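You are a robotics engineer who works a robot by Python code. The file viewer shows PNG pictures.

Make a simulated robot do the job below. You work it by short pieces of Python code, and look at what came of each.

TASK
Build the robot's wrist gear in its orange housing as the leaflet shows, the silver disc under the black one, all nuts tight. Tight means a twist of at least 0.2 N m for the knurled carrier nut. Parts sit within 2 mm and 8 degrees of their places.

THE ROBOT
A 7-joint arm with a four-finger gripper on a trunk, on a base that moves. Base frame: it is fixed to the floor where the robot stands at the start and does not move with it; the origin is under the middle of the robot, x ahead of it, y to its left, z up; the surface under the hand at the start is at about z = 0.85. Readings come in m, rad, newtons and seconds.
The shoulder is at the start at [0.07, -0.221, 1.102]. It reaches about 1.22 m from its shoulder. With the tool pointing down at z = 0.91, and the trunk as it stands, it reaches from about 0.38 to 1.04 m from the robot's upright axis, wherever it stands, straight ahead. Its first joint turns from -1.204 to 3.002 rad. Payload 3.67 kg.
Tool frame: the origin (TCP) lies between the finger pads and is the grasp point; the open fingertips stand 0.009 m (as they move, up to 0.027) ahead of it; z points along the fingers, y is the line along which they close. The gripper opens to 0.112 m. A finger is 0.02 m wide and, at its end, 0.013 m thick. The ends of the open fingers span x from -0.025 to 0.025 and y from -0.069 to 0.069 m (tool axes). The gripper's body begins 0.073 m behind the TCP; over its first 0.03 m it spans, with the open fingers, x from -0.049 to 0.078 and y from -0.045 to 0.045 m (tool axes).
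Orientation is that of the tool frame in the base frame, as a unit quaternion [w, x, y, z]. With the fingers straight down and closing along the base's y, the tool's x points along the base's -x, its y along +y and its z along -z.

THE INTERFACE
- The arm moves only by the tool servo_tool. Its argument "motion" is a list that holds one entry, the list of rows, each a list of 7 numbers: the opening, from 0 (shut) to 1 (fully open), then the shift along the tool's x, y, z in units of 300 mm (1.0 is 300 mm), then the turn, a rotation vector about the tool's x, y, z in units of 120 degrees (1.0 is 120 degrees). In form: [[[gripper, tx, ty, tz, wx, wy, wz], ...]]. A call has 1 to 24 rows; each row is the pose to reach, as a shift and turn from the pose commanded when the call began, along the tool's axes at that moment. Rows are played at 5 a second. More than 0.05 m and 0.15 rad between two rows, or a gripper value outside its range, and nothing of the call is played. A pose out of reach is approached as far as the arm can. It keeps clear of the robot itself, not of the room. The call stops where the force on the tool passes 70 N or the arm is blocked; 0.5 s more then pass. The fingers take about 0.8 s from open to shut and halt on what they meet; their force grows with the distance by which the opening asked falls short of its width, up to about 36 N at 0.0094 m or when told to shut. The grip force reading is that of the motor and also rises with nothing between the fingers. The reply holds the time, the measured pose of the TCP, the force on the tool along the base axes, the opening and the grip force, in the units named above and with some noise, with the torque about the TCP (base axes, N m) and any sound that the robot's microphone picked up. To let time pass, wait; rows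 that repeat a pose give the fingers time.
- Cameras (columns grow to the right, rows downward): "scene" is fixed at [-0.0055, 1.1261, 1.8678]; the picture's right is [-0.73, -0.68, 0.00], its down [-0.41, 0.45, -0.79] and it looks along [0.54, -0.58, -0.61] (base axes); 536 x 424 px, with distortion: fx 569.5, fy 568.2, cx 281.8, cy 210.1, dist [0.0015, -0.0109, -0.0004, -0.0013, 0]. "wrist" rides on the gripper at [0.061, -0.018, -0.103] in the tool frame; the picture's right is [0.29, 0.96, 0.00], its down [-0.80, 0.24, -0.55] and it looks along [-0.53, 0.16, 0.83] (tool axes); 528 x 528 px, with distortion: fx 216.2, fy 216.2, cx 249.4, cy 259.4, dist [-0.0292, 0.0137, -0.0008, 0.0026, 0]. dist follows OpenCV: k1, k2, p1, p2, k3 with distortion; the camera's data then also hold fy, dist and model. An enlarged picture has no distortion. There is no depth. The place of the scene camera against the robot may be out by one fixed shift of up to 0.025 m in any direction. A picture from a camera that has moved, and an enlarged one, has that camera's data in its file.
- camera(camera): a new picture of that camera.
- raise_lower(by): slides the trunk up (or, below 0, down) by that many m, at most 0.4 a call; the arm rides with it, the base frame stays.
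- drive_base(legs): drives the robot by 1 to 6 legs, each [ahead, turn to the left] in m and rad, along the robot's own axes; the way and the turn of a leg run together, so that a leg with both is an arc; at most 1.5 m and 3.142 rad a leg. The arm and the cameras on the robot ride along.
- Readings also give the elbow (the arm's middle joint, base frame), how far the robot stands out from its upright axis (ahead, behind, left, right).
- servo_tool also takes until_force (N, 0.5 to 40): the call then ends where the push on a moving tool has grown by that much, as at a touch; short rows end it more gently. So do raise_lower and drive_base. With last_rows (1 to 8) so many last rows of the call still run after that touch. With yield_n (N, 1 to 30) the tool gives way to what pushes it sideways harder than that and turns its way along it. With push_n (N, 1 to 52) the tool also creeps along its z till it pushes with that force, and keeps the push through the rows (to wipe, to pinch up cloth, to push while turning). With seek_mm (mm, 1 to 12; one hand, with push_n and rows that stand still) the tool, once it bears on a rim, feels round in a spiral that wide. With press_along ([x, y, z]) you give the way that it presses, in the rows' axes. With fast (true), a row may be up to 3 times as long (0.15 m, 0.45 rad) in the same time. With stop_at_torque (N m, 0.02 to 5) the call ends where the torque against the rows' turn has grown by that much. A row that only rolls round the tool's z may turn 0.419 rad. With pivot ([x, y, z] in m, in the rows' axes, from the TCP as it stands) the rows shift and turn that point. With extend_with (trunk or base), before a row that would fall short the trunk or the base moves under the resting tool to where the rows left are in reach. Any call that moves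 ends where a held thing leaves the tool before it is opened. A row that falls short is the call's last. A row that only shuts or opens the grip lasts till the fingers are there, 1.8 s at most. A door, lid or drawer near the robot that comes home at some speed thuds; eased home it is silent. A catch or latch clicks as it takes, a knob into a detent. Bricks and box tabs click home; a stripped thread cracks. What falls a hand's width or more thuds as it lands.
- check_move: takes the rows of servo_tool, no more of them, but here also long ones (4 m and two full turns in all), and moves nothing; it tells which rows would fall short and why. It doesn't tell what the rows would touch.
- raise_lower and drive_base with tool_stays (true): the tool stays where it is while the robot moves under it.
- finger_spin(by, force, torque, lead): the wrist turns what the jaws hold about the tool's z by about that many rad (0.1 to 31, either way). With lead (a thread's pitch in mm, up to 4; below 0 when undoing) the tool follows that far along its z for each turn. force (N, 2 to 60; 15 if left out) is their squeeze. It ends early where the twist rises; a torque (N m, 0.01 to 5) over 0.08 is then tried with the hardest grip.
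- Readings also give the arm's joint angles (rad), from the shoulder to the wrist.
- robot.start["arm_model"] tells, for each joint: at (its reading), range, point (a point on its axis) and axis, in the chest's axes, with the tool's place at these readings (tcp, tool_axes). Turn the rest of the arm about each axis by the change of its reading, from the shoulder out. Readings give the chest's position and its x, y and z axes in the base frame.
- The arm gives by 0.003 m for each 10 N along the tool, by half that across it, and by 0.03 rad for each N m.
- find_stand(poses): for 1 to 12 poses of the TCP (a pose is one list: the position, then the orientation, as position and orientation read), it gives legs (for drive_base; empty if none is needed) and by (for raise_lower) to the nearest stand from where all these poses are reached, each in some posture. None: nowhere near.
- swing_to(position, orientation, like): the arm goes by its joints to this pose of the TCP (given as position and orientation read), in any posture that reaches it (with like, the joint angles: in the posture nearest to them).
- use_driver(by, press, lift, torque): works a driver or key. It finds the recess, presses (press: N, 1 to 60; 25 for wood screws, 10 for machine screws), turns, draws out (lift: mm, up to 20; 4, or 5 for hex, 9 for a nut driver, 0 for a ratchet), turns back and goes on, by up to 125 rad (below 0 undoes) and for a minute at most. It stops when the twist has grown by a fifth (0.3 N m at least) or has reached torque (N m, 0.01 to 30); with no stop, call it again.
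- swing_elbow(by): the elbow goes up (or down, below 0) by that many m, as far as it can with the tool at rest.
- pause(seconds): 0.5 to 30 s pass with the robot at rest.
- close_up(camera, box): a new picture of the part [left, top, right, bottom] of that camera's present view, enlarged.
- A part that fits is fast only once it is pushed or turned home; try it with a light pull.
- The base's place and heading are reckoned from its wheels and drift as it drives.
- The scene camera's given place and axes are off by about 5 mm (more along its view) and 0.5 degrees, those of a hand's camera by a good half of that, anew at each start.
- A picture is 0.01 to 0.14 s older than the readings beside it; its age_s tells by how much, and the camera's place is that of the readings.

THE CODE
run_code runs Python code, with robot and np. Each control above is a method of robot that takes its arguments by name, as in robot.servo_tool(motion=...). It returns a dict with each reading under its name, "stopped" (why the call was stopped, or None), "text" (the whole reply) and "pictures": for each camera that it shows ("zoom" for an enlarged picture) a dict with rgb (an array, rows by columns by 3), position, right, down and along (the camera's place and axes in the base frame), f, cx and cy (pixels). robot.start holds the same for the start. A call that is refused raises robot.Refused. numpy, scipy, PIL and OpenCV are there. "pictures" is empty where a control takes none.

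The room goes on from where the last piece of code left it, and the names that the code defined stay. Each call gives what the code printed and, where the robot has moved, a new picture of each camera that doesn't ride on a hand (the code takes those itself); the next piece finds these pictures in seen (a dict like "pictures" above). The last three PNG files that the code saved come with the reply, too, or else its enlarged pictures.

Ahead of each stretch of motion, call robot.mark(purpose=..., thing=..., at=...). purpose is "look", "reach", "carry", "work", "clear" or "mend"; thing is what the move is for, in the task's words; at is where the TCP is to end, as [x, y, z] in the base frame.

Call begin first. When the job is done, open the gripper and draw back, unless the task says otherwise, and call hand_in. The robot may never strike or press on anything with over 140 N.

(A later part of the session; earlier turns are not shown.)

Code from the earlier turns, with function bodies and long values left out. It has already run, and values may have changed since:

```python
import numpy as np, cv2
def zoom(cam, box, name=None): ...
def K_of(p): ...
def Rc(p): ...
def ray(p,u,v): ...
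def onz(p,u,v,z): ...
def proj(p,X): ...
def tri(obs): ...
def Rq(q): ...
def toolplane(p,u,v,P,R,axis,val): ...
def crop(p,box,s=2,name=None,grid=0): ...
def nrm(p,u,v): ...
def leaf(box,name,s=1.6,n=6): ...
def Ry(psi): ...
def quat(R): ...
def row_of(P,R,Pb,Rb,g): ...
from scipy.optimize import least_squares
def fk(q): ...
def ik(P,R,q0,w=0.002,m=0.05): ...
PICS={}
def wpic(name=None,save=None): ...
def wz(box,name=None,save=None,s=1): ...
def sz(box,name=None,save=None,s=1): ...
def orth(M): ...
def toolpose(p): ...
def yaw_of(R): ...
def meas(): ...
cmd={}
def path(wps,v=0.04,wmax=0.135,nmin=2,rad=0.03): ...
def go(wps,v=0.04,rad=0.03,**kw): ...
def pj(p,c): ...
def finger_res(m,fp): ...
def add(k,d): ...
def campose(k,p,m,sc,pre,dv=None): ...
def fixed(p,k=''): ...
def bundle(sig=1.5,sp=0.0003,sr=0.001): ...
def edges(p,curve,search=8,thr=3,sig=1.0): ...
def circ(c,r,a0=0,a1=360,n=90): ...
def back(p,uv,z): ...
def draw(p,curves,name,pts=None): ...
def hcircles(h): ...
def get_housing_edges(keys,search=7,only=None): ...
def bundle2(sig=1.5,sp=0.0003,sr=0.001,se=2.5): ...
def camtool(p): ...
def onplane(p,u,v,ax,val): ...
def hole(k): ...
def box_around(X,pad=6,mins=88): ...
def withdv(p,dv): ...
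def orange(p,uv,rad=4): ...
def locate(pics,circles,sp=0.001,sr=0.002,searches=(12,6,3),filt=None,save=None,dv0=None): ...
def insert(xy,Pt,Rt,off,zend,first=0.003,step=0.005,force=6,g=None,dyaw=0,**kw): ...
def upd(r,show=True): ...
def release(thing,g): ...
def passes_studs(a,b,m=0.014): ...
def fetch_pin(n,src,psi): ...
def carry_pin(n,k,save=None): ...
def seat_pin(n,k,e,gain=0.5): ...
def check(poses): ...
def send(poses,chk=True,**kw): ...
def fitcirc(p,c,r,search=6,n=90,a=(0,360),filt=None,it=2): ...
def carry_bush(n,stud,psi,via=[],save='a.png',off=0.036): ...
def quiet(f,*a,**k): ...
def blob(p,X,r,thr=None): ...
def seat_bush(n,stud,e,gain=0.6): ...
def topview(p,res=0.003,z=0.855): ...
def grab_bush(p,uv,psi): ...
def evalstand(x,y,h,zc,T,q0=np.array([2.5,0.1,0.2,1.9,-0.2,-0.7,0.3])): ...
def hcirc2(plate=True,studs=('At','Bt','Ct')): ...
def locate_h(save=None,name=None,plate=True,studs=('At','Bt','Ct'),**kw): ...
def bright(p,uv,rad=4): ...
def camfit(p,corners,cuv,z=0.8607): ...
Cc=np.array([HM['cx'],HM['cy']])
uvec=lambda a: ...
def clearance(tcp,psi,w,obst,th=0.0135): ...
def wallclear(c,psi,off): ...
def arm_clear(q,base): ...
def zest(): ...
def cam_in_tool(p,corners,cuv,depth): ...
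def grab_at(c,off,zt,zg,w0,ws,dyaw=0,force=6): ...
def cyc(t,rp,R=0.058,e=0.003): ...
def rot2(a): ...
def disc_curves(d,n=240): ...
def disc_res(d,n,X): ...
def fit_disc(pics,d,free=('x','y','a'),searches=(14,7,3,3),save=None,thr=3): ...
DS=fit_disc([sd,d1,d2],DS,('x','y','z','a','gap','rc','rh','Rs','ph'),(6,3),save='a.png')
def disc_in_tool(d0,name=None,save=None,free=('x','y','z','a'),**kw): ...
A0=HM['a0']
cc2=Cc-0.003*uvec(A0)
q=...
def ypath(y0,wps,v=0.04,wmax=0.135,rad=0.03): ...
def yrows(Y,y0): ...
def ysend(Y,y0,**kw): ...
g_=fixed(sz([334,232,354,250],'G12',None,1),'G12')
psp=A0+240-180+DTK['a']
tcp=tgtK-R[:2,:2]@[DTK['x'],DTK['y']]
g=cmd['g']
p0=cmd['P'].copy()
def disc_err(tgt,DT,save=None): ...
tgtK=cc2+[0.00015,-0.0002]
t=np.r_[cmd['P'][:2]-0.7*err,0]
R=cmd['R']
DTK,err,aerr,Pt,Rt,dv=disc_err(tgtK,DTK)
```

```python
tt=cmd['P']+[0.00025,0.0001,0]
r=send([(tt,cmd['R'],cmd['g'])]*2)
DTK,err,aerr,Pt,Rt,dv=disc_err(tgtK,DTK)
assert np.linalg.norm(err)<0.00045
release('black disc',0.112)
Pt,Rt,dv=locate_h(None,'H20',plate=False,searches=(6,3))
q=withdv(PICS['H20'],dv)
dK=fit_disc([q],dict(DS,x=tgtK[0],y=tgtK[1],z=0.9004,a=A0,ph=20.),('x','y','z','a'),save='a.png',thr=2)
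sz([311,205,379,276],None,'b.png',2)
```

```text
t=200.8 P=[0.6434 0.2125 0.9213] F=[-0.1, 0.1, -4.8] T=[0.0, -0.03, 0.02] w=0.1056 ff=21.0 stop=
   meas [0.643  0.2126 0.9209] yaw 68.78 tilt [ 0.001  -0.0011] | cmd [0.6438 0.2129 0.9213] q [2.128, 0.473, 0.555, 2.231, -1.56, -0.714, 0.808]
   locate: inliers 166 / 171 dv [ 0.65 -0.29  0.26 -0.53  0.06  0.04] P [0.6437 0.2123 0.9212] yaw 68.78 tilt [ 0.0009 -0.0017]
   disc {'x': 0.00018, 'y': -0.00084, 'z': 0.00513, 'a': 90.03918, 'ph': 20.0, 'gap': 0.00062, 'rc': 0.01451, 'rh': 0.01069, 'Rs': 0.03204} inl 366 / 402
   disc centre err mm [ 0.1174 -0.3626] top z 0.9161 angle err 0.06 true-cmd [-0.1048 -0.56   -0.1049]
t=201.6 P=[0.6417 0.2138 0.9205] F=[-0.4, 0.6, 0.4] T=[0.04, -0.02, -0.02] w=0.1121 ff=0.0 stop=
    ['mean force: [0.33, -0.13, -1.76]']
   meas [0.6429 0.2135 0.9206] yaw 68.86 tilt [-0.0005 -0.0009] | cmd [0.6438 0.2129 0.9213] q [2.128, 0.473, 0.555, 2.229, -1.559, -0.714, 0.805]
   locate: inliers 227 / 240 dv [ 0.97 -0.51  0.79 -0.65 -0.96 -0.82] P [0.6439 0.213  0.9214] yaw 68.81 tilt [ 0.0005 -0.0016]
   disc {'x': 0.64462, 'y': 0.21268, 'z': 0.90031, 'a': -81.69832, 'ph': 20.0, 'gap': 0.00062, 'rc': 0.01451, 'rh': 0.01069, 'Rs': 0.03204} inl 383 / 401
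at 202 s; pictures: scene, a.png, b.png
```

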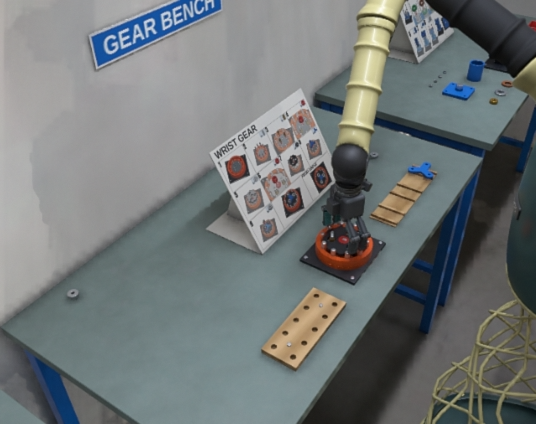

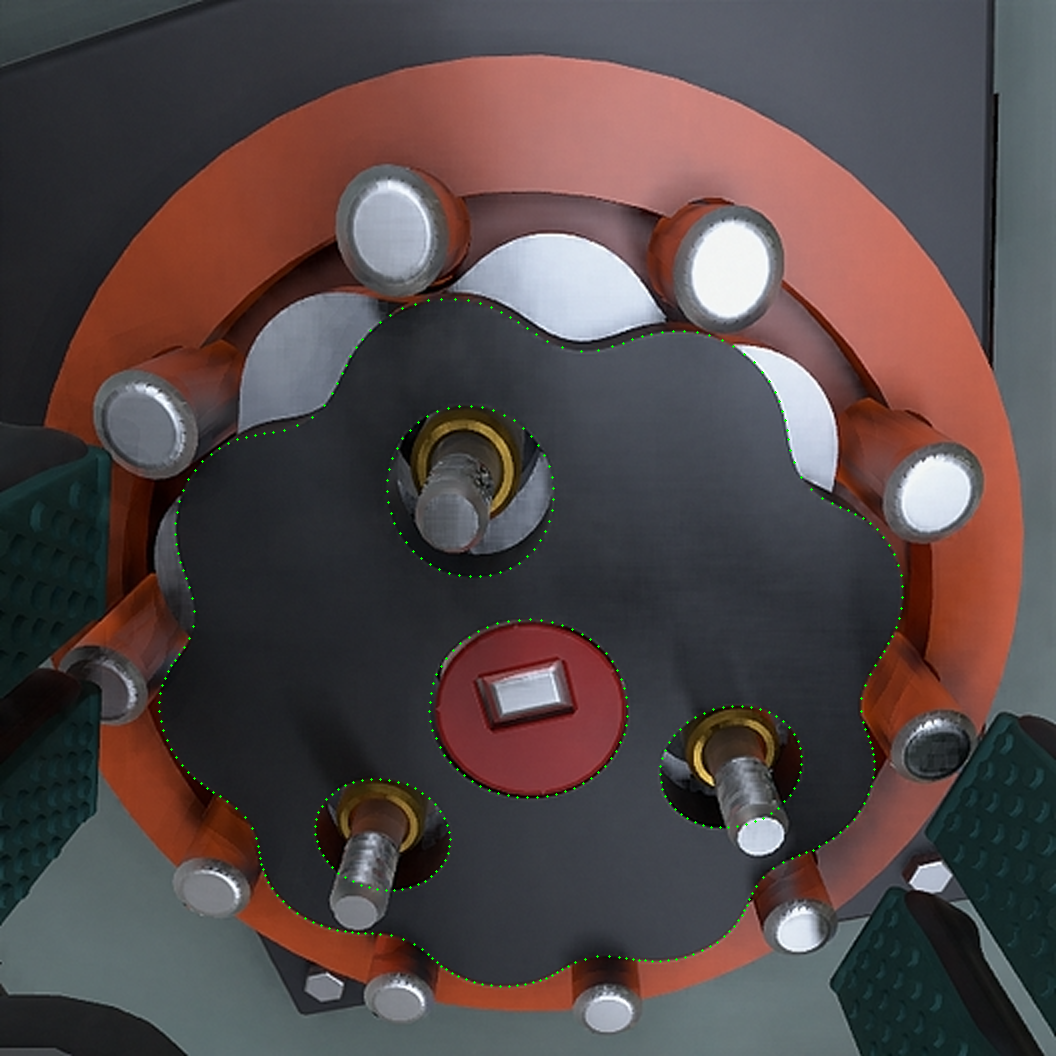

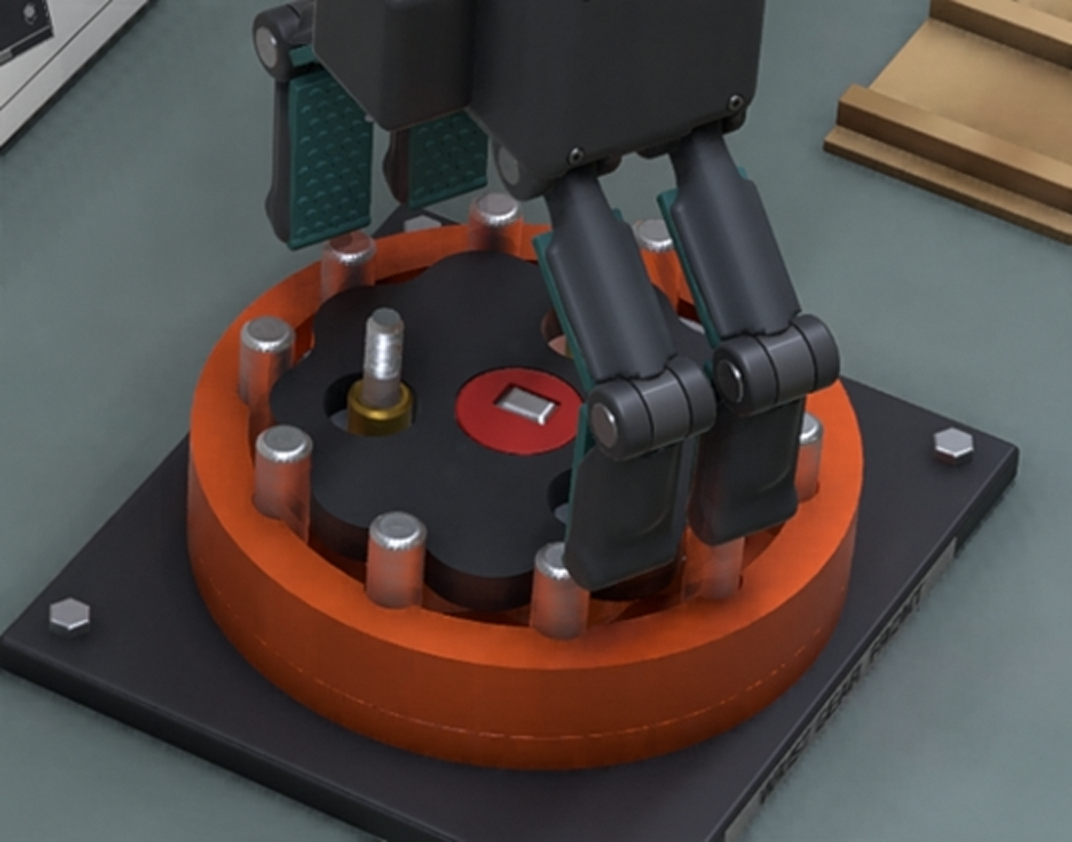

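```python
sy=fixed(sz([403,157,441,184],'SY','a.png',2),'SY');y1=withdv(PICS['Y1'],np.zeros(6));sk=fixed(PICS['SK'],'SK')
print(tri([(sk,540,219),(y1,380,84)]),tri([(sk,808,307),(y1,623,501)]),tri([(sk,678,258),(y1,531,297)]))
zY=tri([(sk,678,258),(y1,531,297)])[0][2]
Hs=[fitcirc(sk,onz(sk,*a,zY),0.0044,search=4) for a in [(540,219),(808,307),(769,148)]];print(Hs)
cY=np.mean([h_[0] for h_ in Hs],0);aY=np.degrees(np.angle(sum(complex(*(h_[0]-cY)[:2])**3 for h_ in Hs)))/3;print(cY,aY,[np.linalg.norm(h_[0]-cY) for h_ in Hs])
print([fitcirc(y1,onz(y1,*a,zY),0.0044,search=6) for a in [(380,84),(623,501)]])
a2=np.degrees(np.arctan2(*(Hs[1][0]-cY)[1::-1]));print(a2)
for uv in [(531,297),(521,584),(566,617),(664,584),(719,518),(764,207),(623,501)]:print(((onz(y1,*uv,zY)-cY)[:2]@rot2(a2)*1e3).round(1))
X=onz(y1,521,584,zY)
for th in [0.007,0.008,0.009,0.010]:print(th,proj(y1,X-[0,0,th]))
```

```text
(array([ 0.7086, -0.2222,  0.8704]), [0.00026495087717360894, 0.000264950877173512]) (array([ 0.6538, -0.2307,  0.8703]), [0.0003352796878491345, 0.0003352796878491164]) (array([ 0.6814, -0.2285,  0.8703]), [0.0003236270875577941, 0.00032362708755790743])
[(array([ 0.7084, -0.2224,  0.8703]), np.float64(0.00442363421487975), 0.0464863336820929, 90), (array([ 0.6535, -0.2309,  0.8703]), np.float64(0.004410886377400825), 0.049297765638175485, 90), (array([ 0.6882, -0.2741,  0.8703]), np.float64(0.004401145235128715), 0.05479904904017591, 90)]
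[ 0.6834 -0.2425  0.8703] 38.72603405040585 [np.float64(0.03205667028633726), np.float64(0.032022437479184325), np.float64(0.03199389327615952)]
[(array([ 0.7087, -0.222 ,  0.8703]), np.float64(0.0044894592247734745), 0.02125356601773024, 90), (array([ 0.6541, -0.2303,  0.8703]), np.float64(0.004479844985783808), 0.02306577334257754, 90)]
158.79088577358488
[  6.8 -12.6]
[ 37.6 -12.7]
[43.8 -6.7]
[43.6  5.4]
[37.6 11.2]
[ 6.8 11.4]
[31.7 -0.7]
0.007 [[493.1332 578.5885]]
0.008 [[489.3697 577.8577]]
0.009 [[485.6572 577.1368]]
0.01 [[481.9947 576.4255]]
at 202 s; pictures: a.png
```

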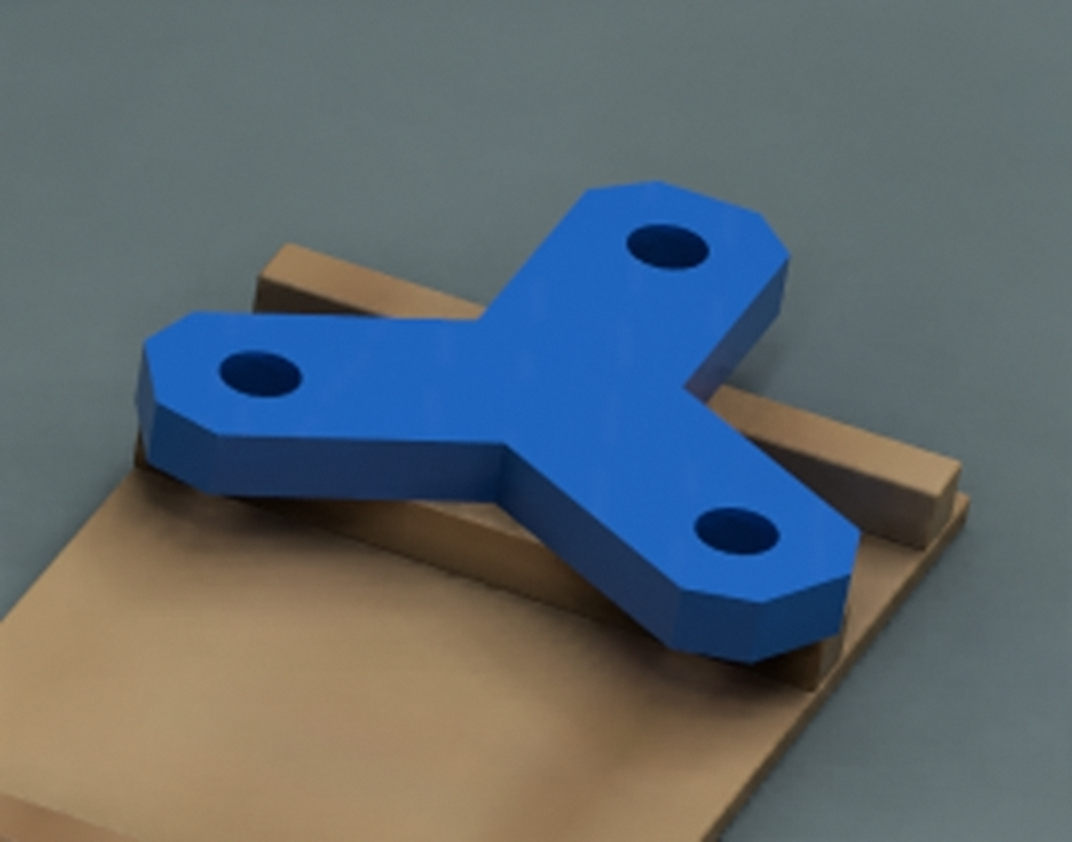

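```python
def carrier_curves(d):
    c=np.array([d['x'],d['y']]);out={}
    for k in range(3):
        Rm=rot2(d['a']+120*k);out[f'h{k}']=circ([*(c+Rm@[0.032,0]),d['z']],0.00447,n=36)
        for j,s_ in enumerate((1,-1)):
            u=np.linspace(0.010,0.035,14);f=lambda u:np.c_[np.c_[u,np.full(len(u),s_*0.012)]@Rm.T+c,np.full(len(u),d['z'])]
            out[f's{k}{j}']=np.stack([f(u),f(u+0.0005)],1)
    return out
def fit_carrier(p,d,searches=(16,8,3,3),save=None):
    d=dict(d)
    for s_ in searches:
        E=[(n,edges(p,cv_,s_,thr=3)[0]) for n,cv_ in carrier_curves(d).items() if s_<5 or n[0]=='h'];E=[e for e in E if len(e[1])]
        def f(x):
            out=[]
            for n,uv in E:
                X=back(p,uv,d['z']+x[2]*1e-3);Y=(X[:,:2]-[d['x']+x[0]*1e-3,d['y']+x[1]*1e-3])@rot2(d['a']+x[3]*0.1+120*int(n[1]))
                e=np.linalg.norm(Y-[0.032,0],axis=1)-0.00447 if n[0]=='h' else abs(Y[:,1])-0.012
                out.append(e*p['f']/((X-p['position'])@p['along']))
            return np.concatenate(out)
        s=least_squares(f,np.zeros(4),loss='cauchy',f_scale=max(0.7,s_/4),jac='3-point')
        for k,v in zip('xyza',s.x*[1e-3,1e-3,1e-3,0.1]):d[k]=float(d[k]+v)
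    print('   carrier',{k:round(v,5) for k,v in d.items()},'inl',int((abs(s.fun)<1).sum()),'/',len(s.fun))
    if save:draw(p,[c[:,0] for c in carrier_curves(d).values()],save)
    return d
def carrier_in_tool(d0,save=None):return fit_carrier(camtool(wz([130,90,370,330],None,None,2)),d0,save=save)
R=Ry(68.73);tY=cY[:2]-R[:2,:2]@[0,-0.00785];p0=cmd['P'].copy()
robot.mark(purpose='reach',thing='blue carrier',at=[float(tY[0]),float(tY[1]),0.887])
r=go([([p0[0],p0[1],0.968],cmd['R'],0.112),([tY[0],tY[1],0.945],R,0.088),([tY[0],tY[1],0.905],R,0.088)],v=0.04,rad=0.022)
CT=carrier_in_tool(dict(x=0.,y=-0.00785,z=zest()-0.8703,a=90.),'a.png')
```

```text
t=205.6 P=[ 0.6757 -0.2411  0.9064] F=[-0.4, 0.3, 0.1] T=[-0.03, 0.01, 0.0] w=0.0884 ff=0.1 stop=
   meas [ 0.6752 -0.2389  0.905 ] yaw 68.67 tilt [-0.0049  0.0005] | cmd [ 0.6761 -0.2396  0.905 ] q [2.705, 0.77, -0.649, 2.347, -1.709, -0.255, 0.094]
   carrier {'x': -0.00115, 'y': -0.00799, 'z': 0.03563, 'a': 89.9692} inl 188 / 190
at 206 s; pictures: scene, a.png
```

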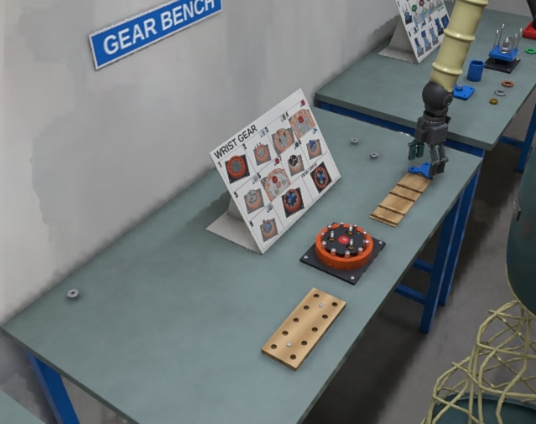

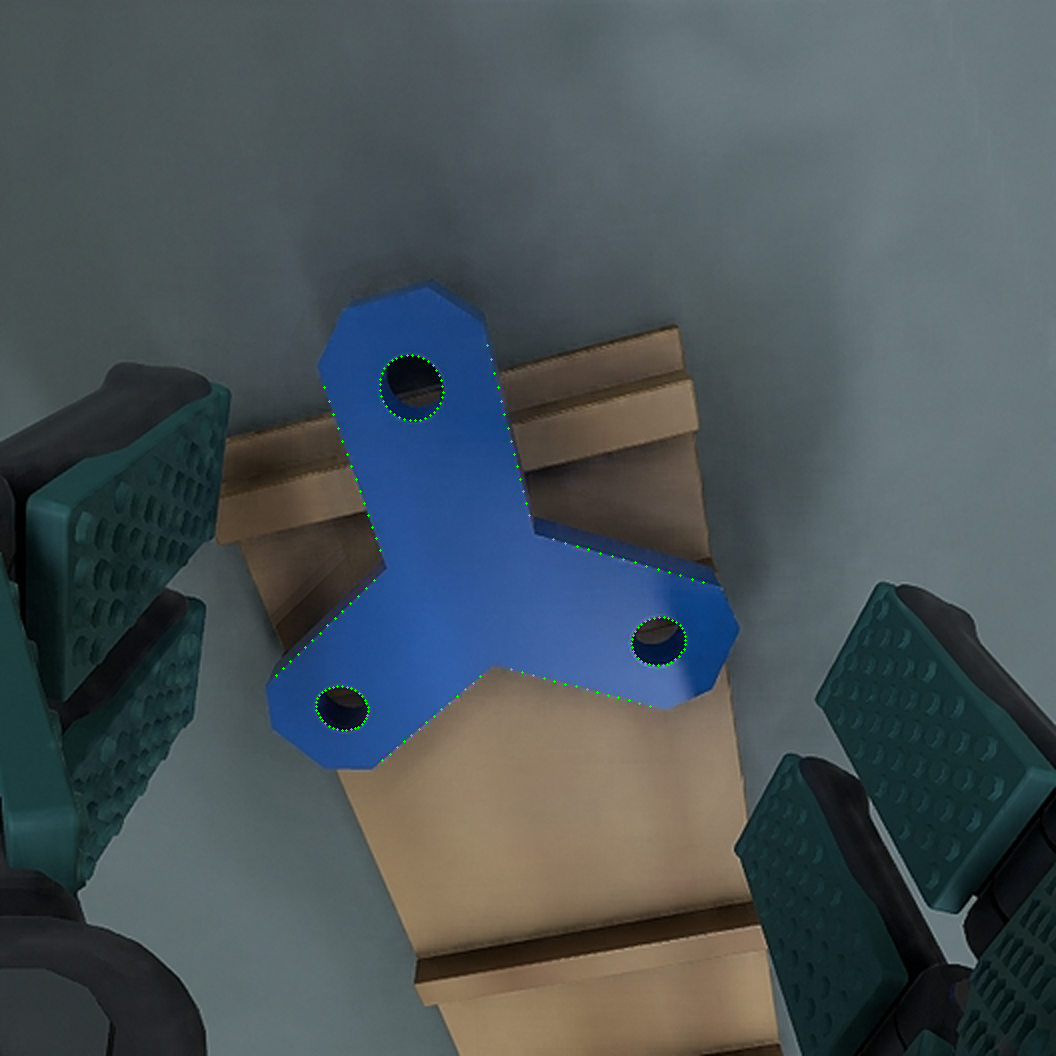

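```python
dd=cmd['R']@np.array([0.85*CT['x'],0.85*(CT['y']+0.00785),CT['z']-0.0166]);t=cmd['P']+dd;R=cmd['R']
r=send([(t+[0,0,dz],R,0.084) for dz in [0.013,0.007,0.002,0]]+[(t,R,g_) for g_ in [0.078,0.074,0.070,0.065]])
CT=carrier_in_tool(dict(CT,x=0.,y=-0.00785,z=0.0166),'a.png')
assert 0.068<r['gripper_width']<0.075
psp=A0+240-180+CT['a'];R=Ry(psp);tcp=Cc-R[:2,:2]@[CT['x'],CT['y']];g=cmd['g'];p0=cmd['P'].copy();print(psp,tcp)
zh=0.9235+0.008+CT['z']+0.003
robot.mark(purpose='carry',thing='blue carrier',at=[float(tcp[0]),float(tcp[1]),zh])
r=go([([p0[0],p0[1],0.95],cmd['R'],g),([tcp[0],tcp[1],0.985],R,g),([tcp[0],tcp[1],zh],R,g)],v=0.036,rad=0.022)
def carrier_err(CT,save=None):
    Pt,Rt,dv=locate_h(None,'H23',plate=False,studs=(),searches=(10,5,3))
    CT=carrier_in_tool(CT,save=save)
    c=Pt+Rt@[CT['x'],CT['y'],CT['z']+0.008];a=(180+yaw_of(Rt)-CT['a']-A0+60)%120-60
    print('   carrier centre err mm',(c[:2]-Cc)*1e3,'bottom z',round(c[2],4),'angle err',round(a,2),'true-cmd',(Pt-cmd['P'])*1e3)
    return CT,c[:2]-Cc,a,Pt,Rt,dv
CT,err,aerr,Pt,Rt,dv=carrier_err(CT,'b.png')
sz([311,205,379,276],None,'c.png',2)
```

```text
t=208.7 P=[ 0.6772 -0.2399  0.8867] F=[0.1, 0.0, 0.3] T=[0.0, 0.0, 0.0] w=0.0723 ff=23.5 stop=
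    ['mean force: [-0.32, 0.18, 0.45]']
   meas [ 0.6782 -0.2385  0.8854] yaw 68.68 tilt [-0.0035 -0.0004] | cmd [ 0.6765 -0.2388  0.886 ] q [2.69, 0.831, -0.625, 2.332, -1.812, -0.298, 0.176]
   carrier {'x': -6e-05, 'y': -0.00799, 'z': 0.01631, 'a': 89.87202} inl 186 / 192
68.55252141081748 [0.6371 0.2123]
t=212.6 P=[0.6356 0.2124 0.9511] F=[0.5, 0.1, -0.5] T=[0.01, -0.02, 0.03] w=0.0723 ff=23.0 stop=
   meas [0.6382 0.213  0.9511] yaw 68.72 tilt [-0.0026 -0.0017] | cmd [0.6371 0.2123 0.9508] q [2.335, 0.19, 0.33, 2.258, -1.241, -0.387, 0.637]
   locate: inliers 149 / 150 dv [-1.25 -0.85  0.45  0.32  0.64 -0.04] P [0.637  0.2122 0.9515] yaw 68.72 tilt [-0.0032 -0.0014]
   carrier {'x': -3e-05, 'y': -0.00804, 'z': 0.01628, 'a': 89.86298} inl 187 / 189
   carrier centre err mm [-0.2043 -0.1709] bottom z 0.9272 angle err 0.18 true-cmd [-0.1633 -0.1154  0.7115]
at 213 s; pictures: scene, a.png, b.png, c.png
```

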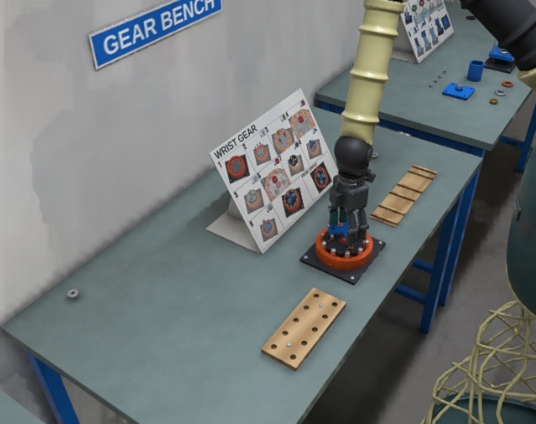

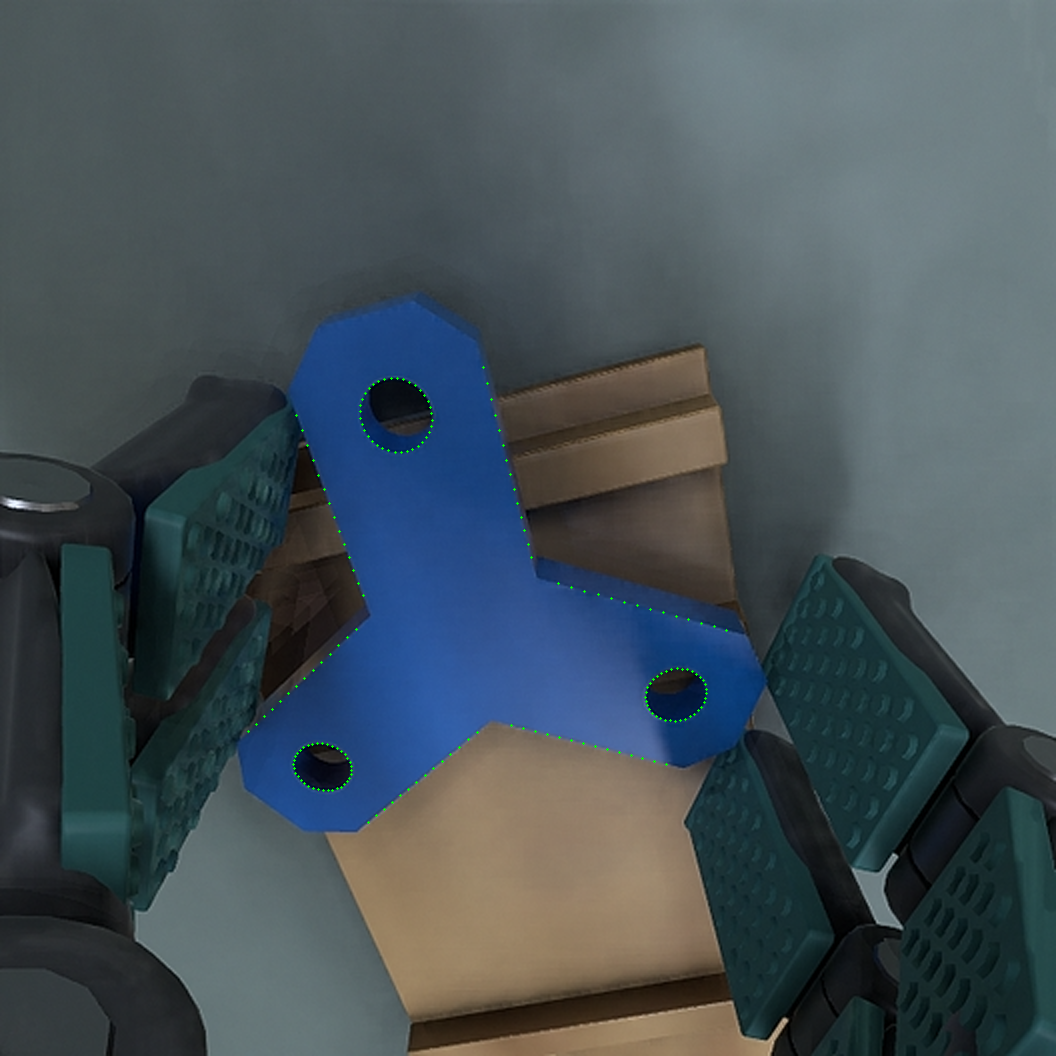

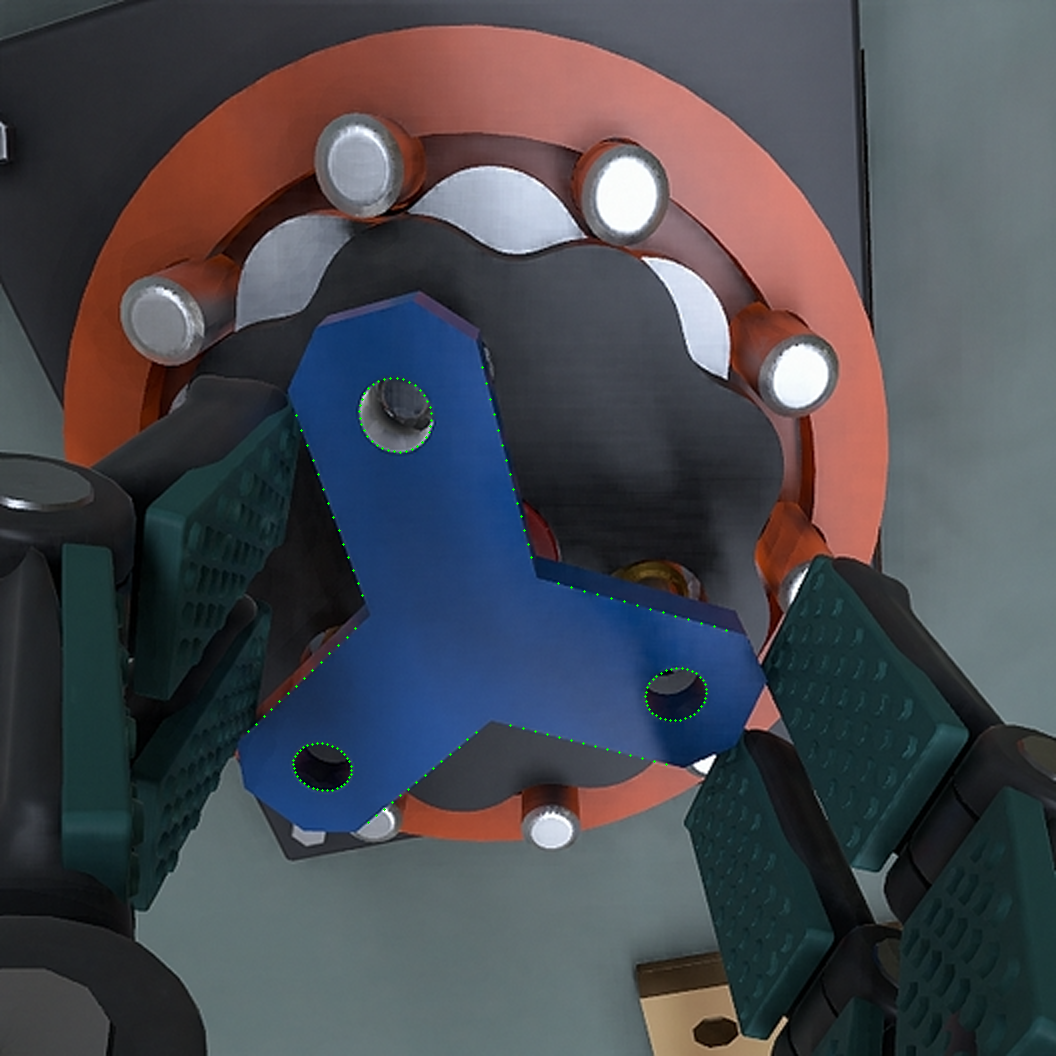

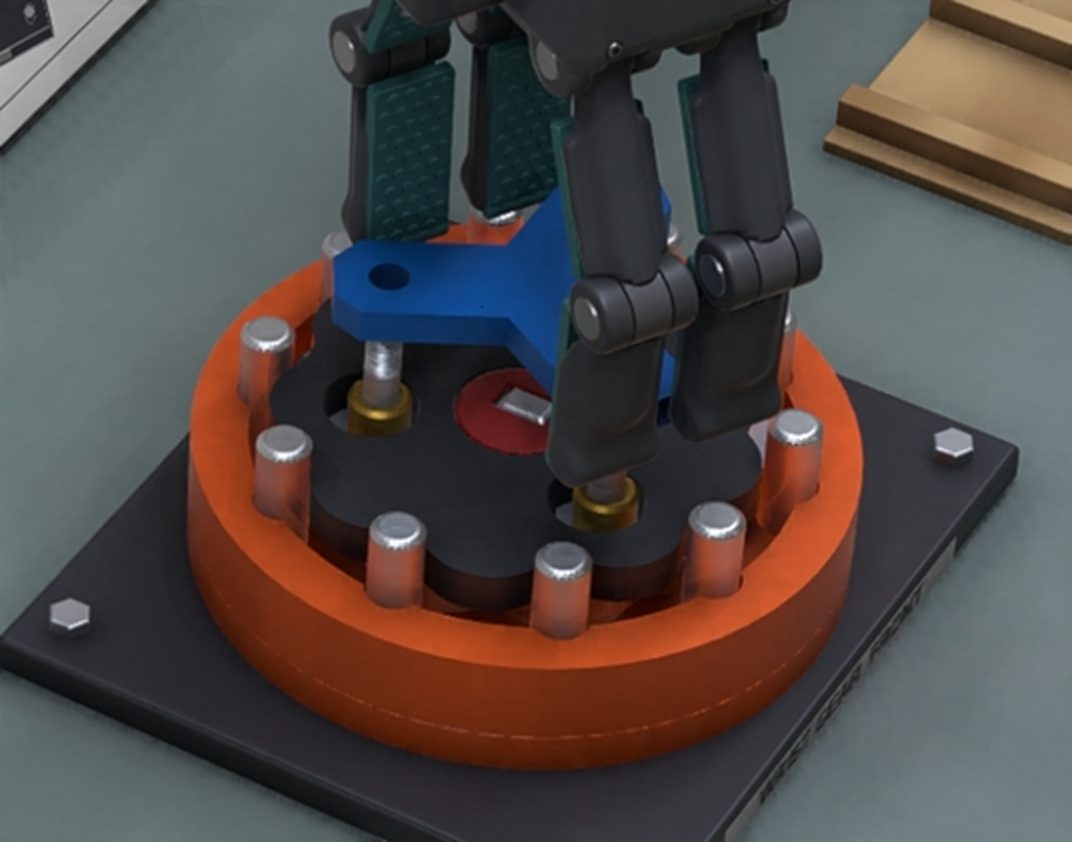

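```python
import inspect
CT,err,aerr,Pt,Rt,dv=carrier_err(CT,'a.png')
sz([291,165,399,286],None,'b.png',1)
wpic(None,'c.png');
```

```text
   locate: inliers 150 / 151 dv [-1.25 -0.85  0.45  0.3   0.61 -0.04] P [0.637  0.2122 0.9515] yaw 68.72 tilt [-0.0032 -0.0014]
   carrier {'x': -2e-05, 'y': -0.00804, 'z': 0.01628, 'a': 89.86218} inl 187 / 190
   carrier centre err mm [-0.2093 -0.1699] bottom z 0.9272 angle err 0.18 true-cmd [-0.1664 -0.1119  0.7202]
at 213 s; pictures: a.png, b.png, c.png
```

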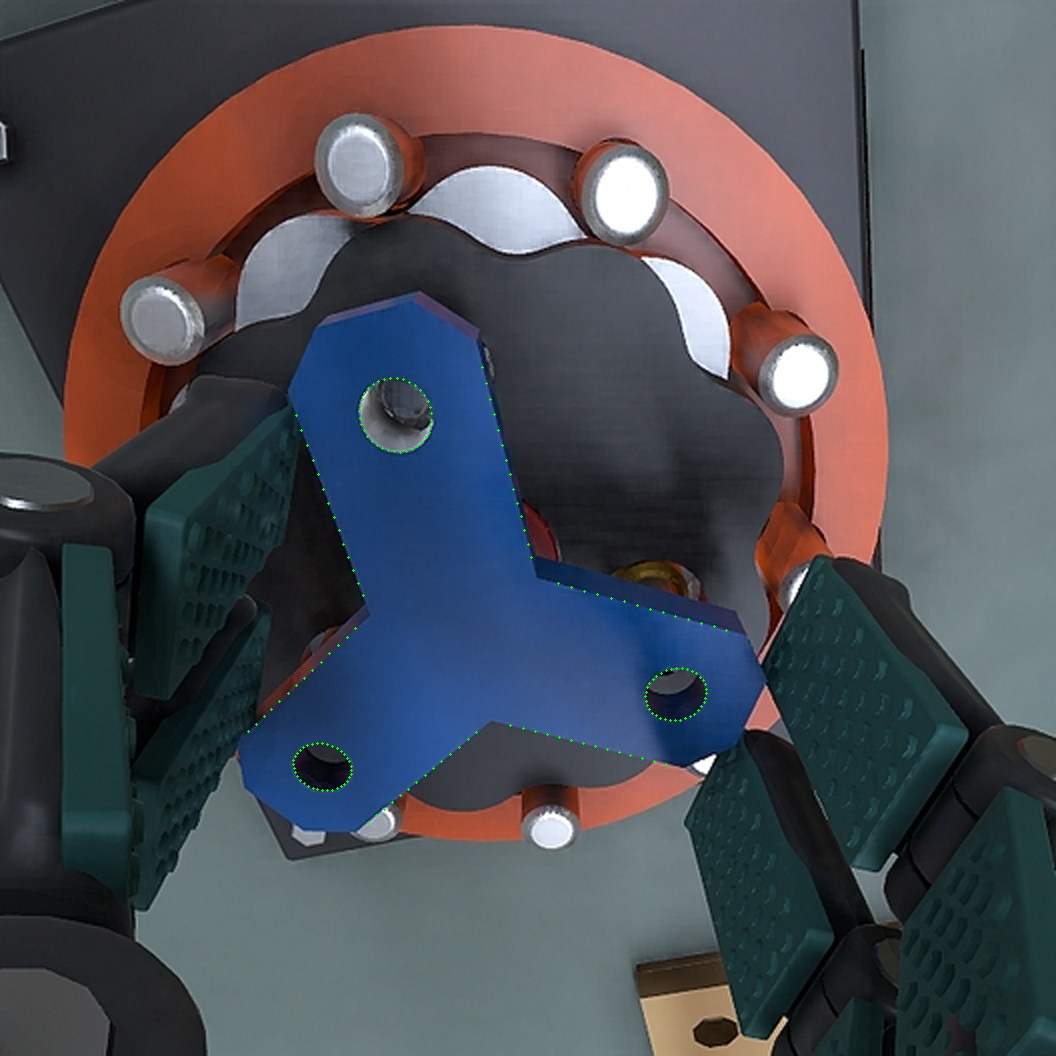

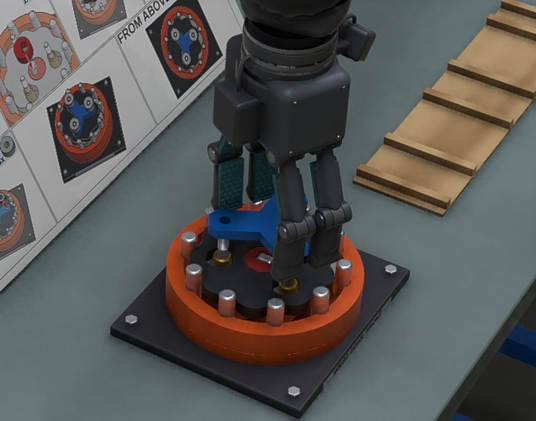

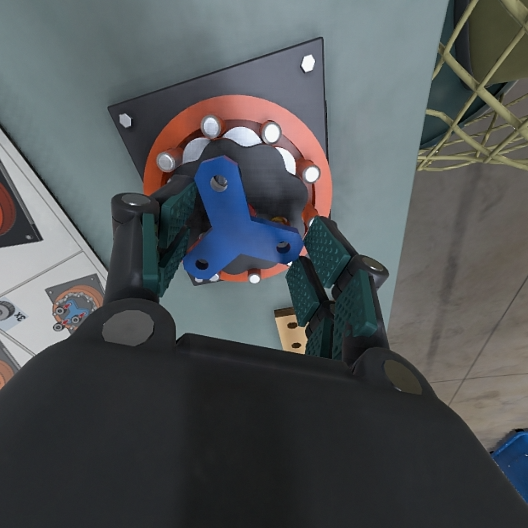

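```python
t=cmd['P'].copy();t[:2]-=err
robot.mark(purpose='carry',thing='blue carrier',at=[float(t[0]),float(t[1]),0.9322])
R=cmd['R'];g=cmd['g']
r=send([(np.r_[t[:2],z],R,g) for z in [0.9495,0.948,0.9465,0.945,0.943,0.9405,0.9375,0.9345,0.9325,0.9318,0.9318]],until_force=8)
CT,err,aerr,Pt,Rt,dv=carrier_err(CT,'a.png')
sz([311,205,379,276],None,'b.png',2);
```

```text
t=215.1 P=[0.6367 0.2133 0.9332] F=[0.2, 0.7, -1.0] T=[0.0, 0.01, 0.01] w=0.0723 ff=24.0 stop=stopped in row 10: the force on the tool changed by as much as was asked; the commanded po
   meas [0.637  0.2126 0.9334] yaw 68.77 tilt [-0.0039 -0.0006] | cmd [0.6373 0.2125 0.9333] q [2.311, 0.154, 0.305, 2.25, -1.269, -0.342, 0.672]
   locate: inliers 152 / 153 dv [-0.09 -0.4   0.42  0.23  0.08 -0.01] P [0.6369 0.2122 0.9339] yaw 68.77 tilt [-0.004  -0.0004]
   carrier {'x': 0.00029, 'y': -0.00821, 'z': 0.01357, 'a': 90.42235} inl 56 / 92
   carrier centre err mm [-0.1952 -0.5251] bottom z 0.9123 angle err -0.33 true-cmd [-0.4011 -0.3172  0.5428]
at 215 s; pictures: scene, a.png, b.png
```

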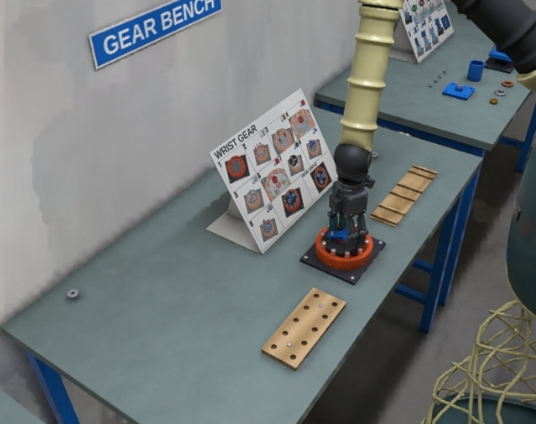

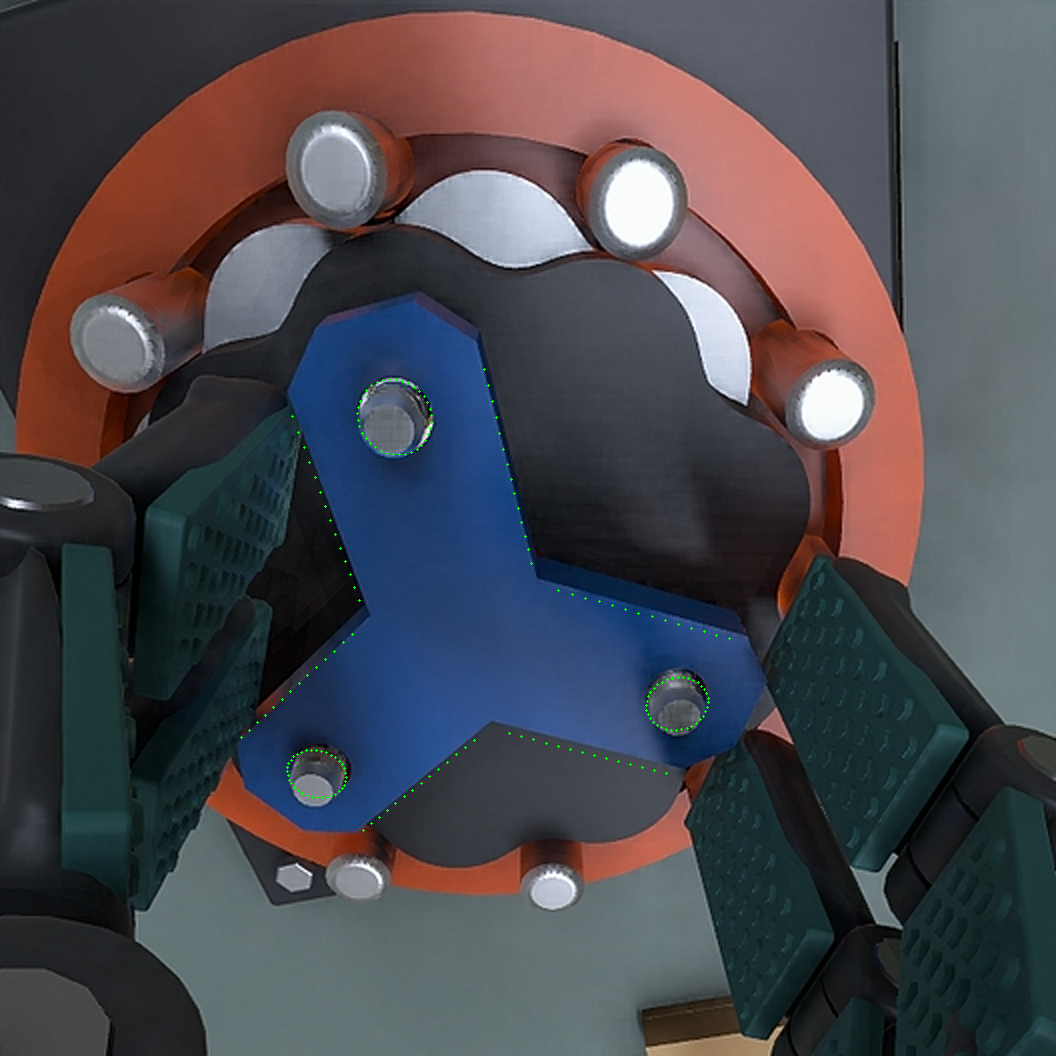

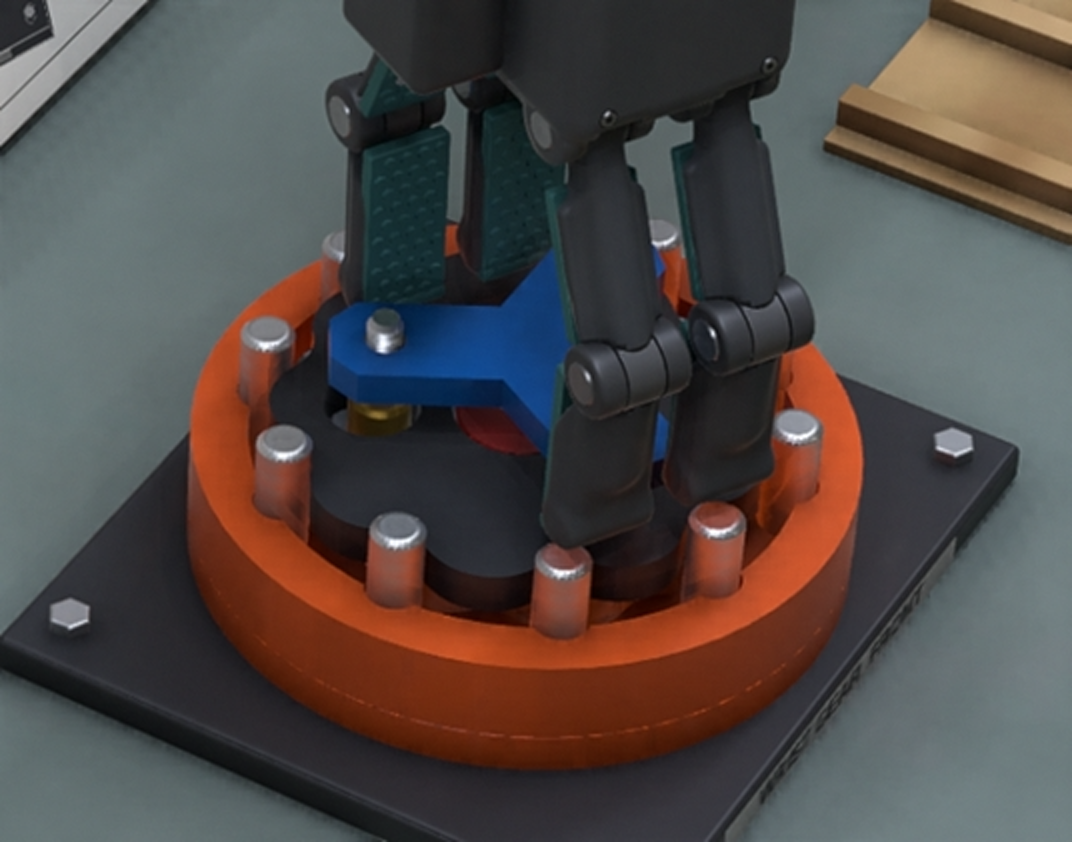

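```python
release('blue carrier',0.082)
Pt,Rt,dv=locate_h(None,'H24',plate=False,studs=(),searches=(10,5,3))
sz([311,205,379,276],None,'b.png',2);
wz([130,90,370,330],'H24b','a.png',2);
```

```text
t=215.7 P=[0.637  0.2134 0.933 ] F=[0.0, -0.1, -0.7] T=[0.01, -0.01, 0.02] w=0.082 ff=0.1 stop=
    ['mean force: [0.41, -0.12, -0.44]']
   meas [0.6373 0.2127 0.9332] yaw 68.77 tilt [-0.0042 -0.0005] | cmd [0.6373 0.2125 0.9333] q [2.309, 0.154, 0.305, 2.248, -1.269, -0.342, 0.67]
   locate: inliers 155 / 157 dv [-0.08 -0.39  0.38  0.52  0.05 -0.01] P [0.6372 0.2123 0.9336] yaw 68.77 tilt [-0.0043 -0.    ]
at 216 s; pictures: scene, b.png, a.png
```

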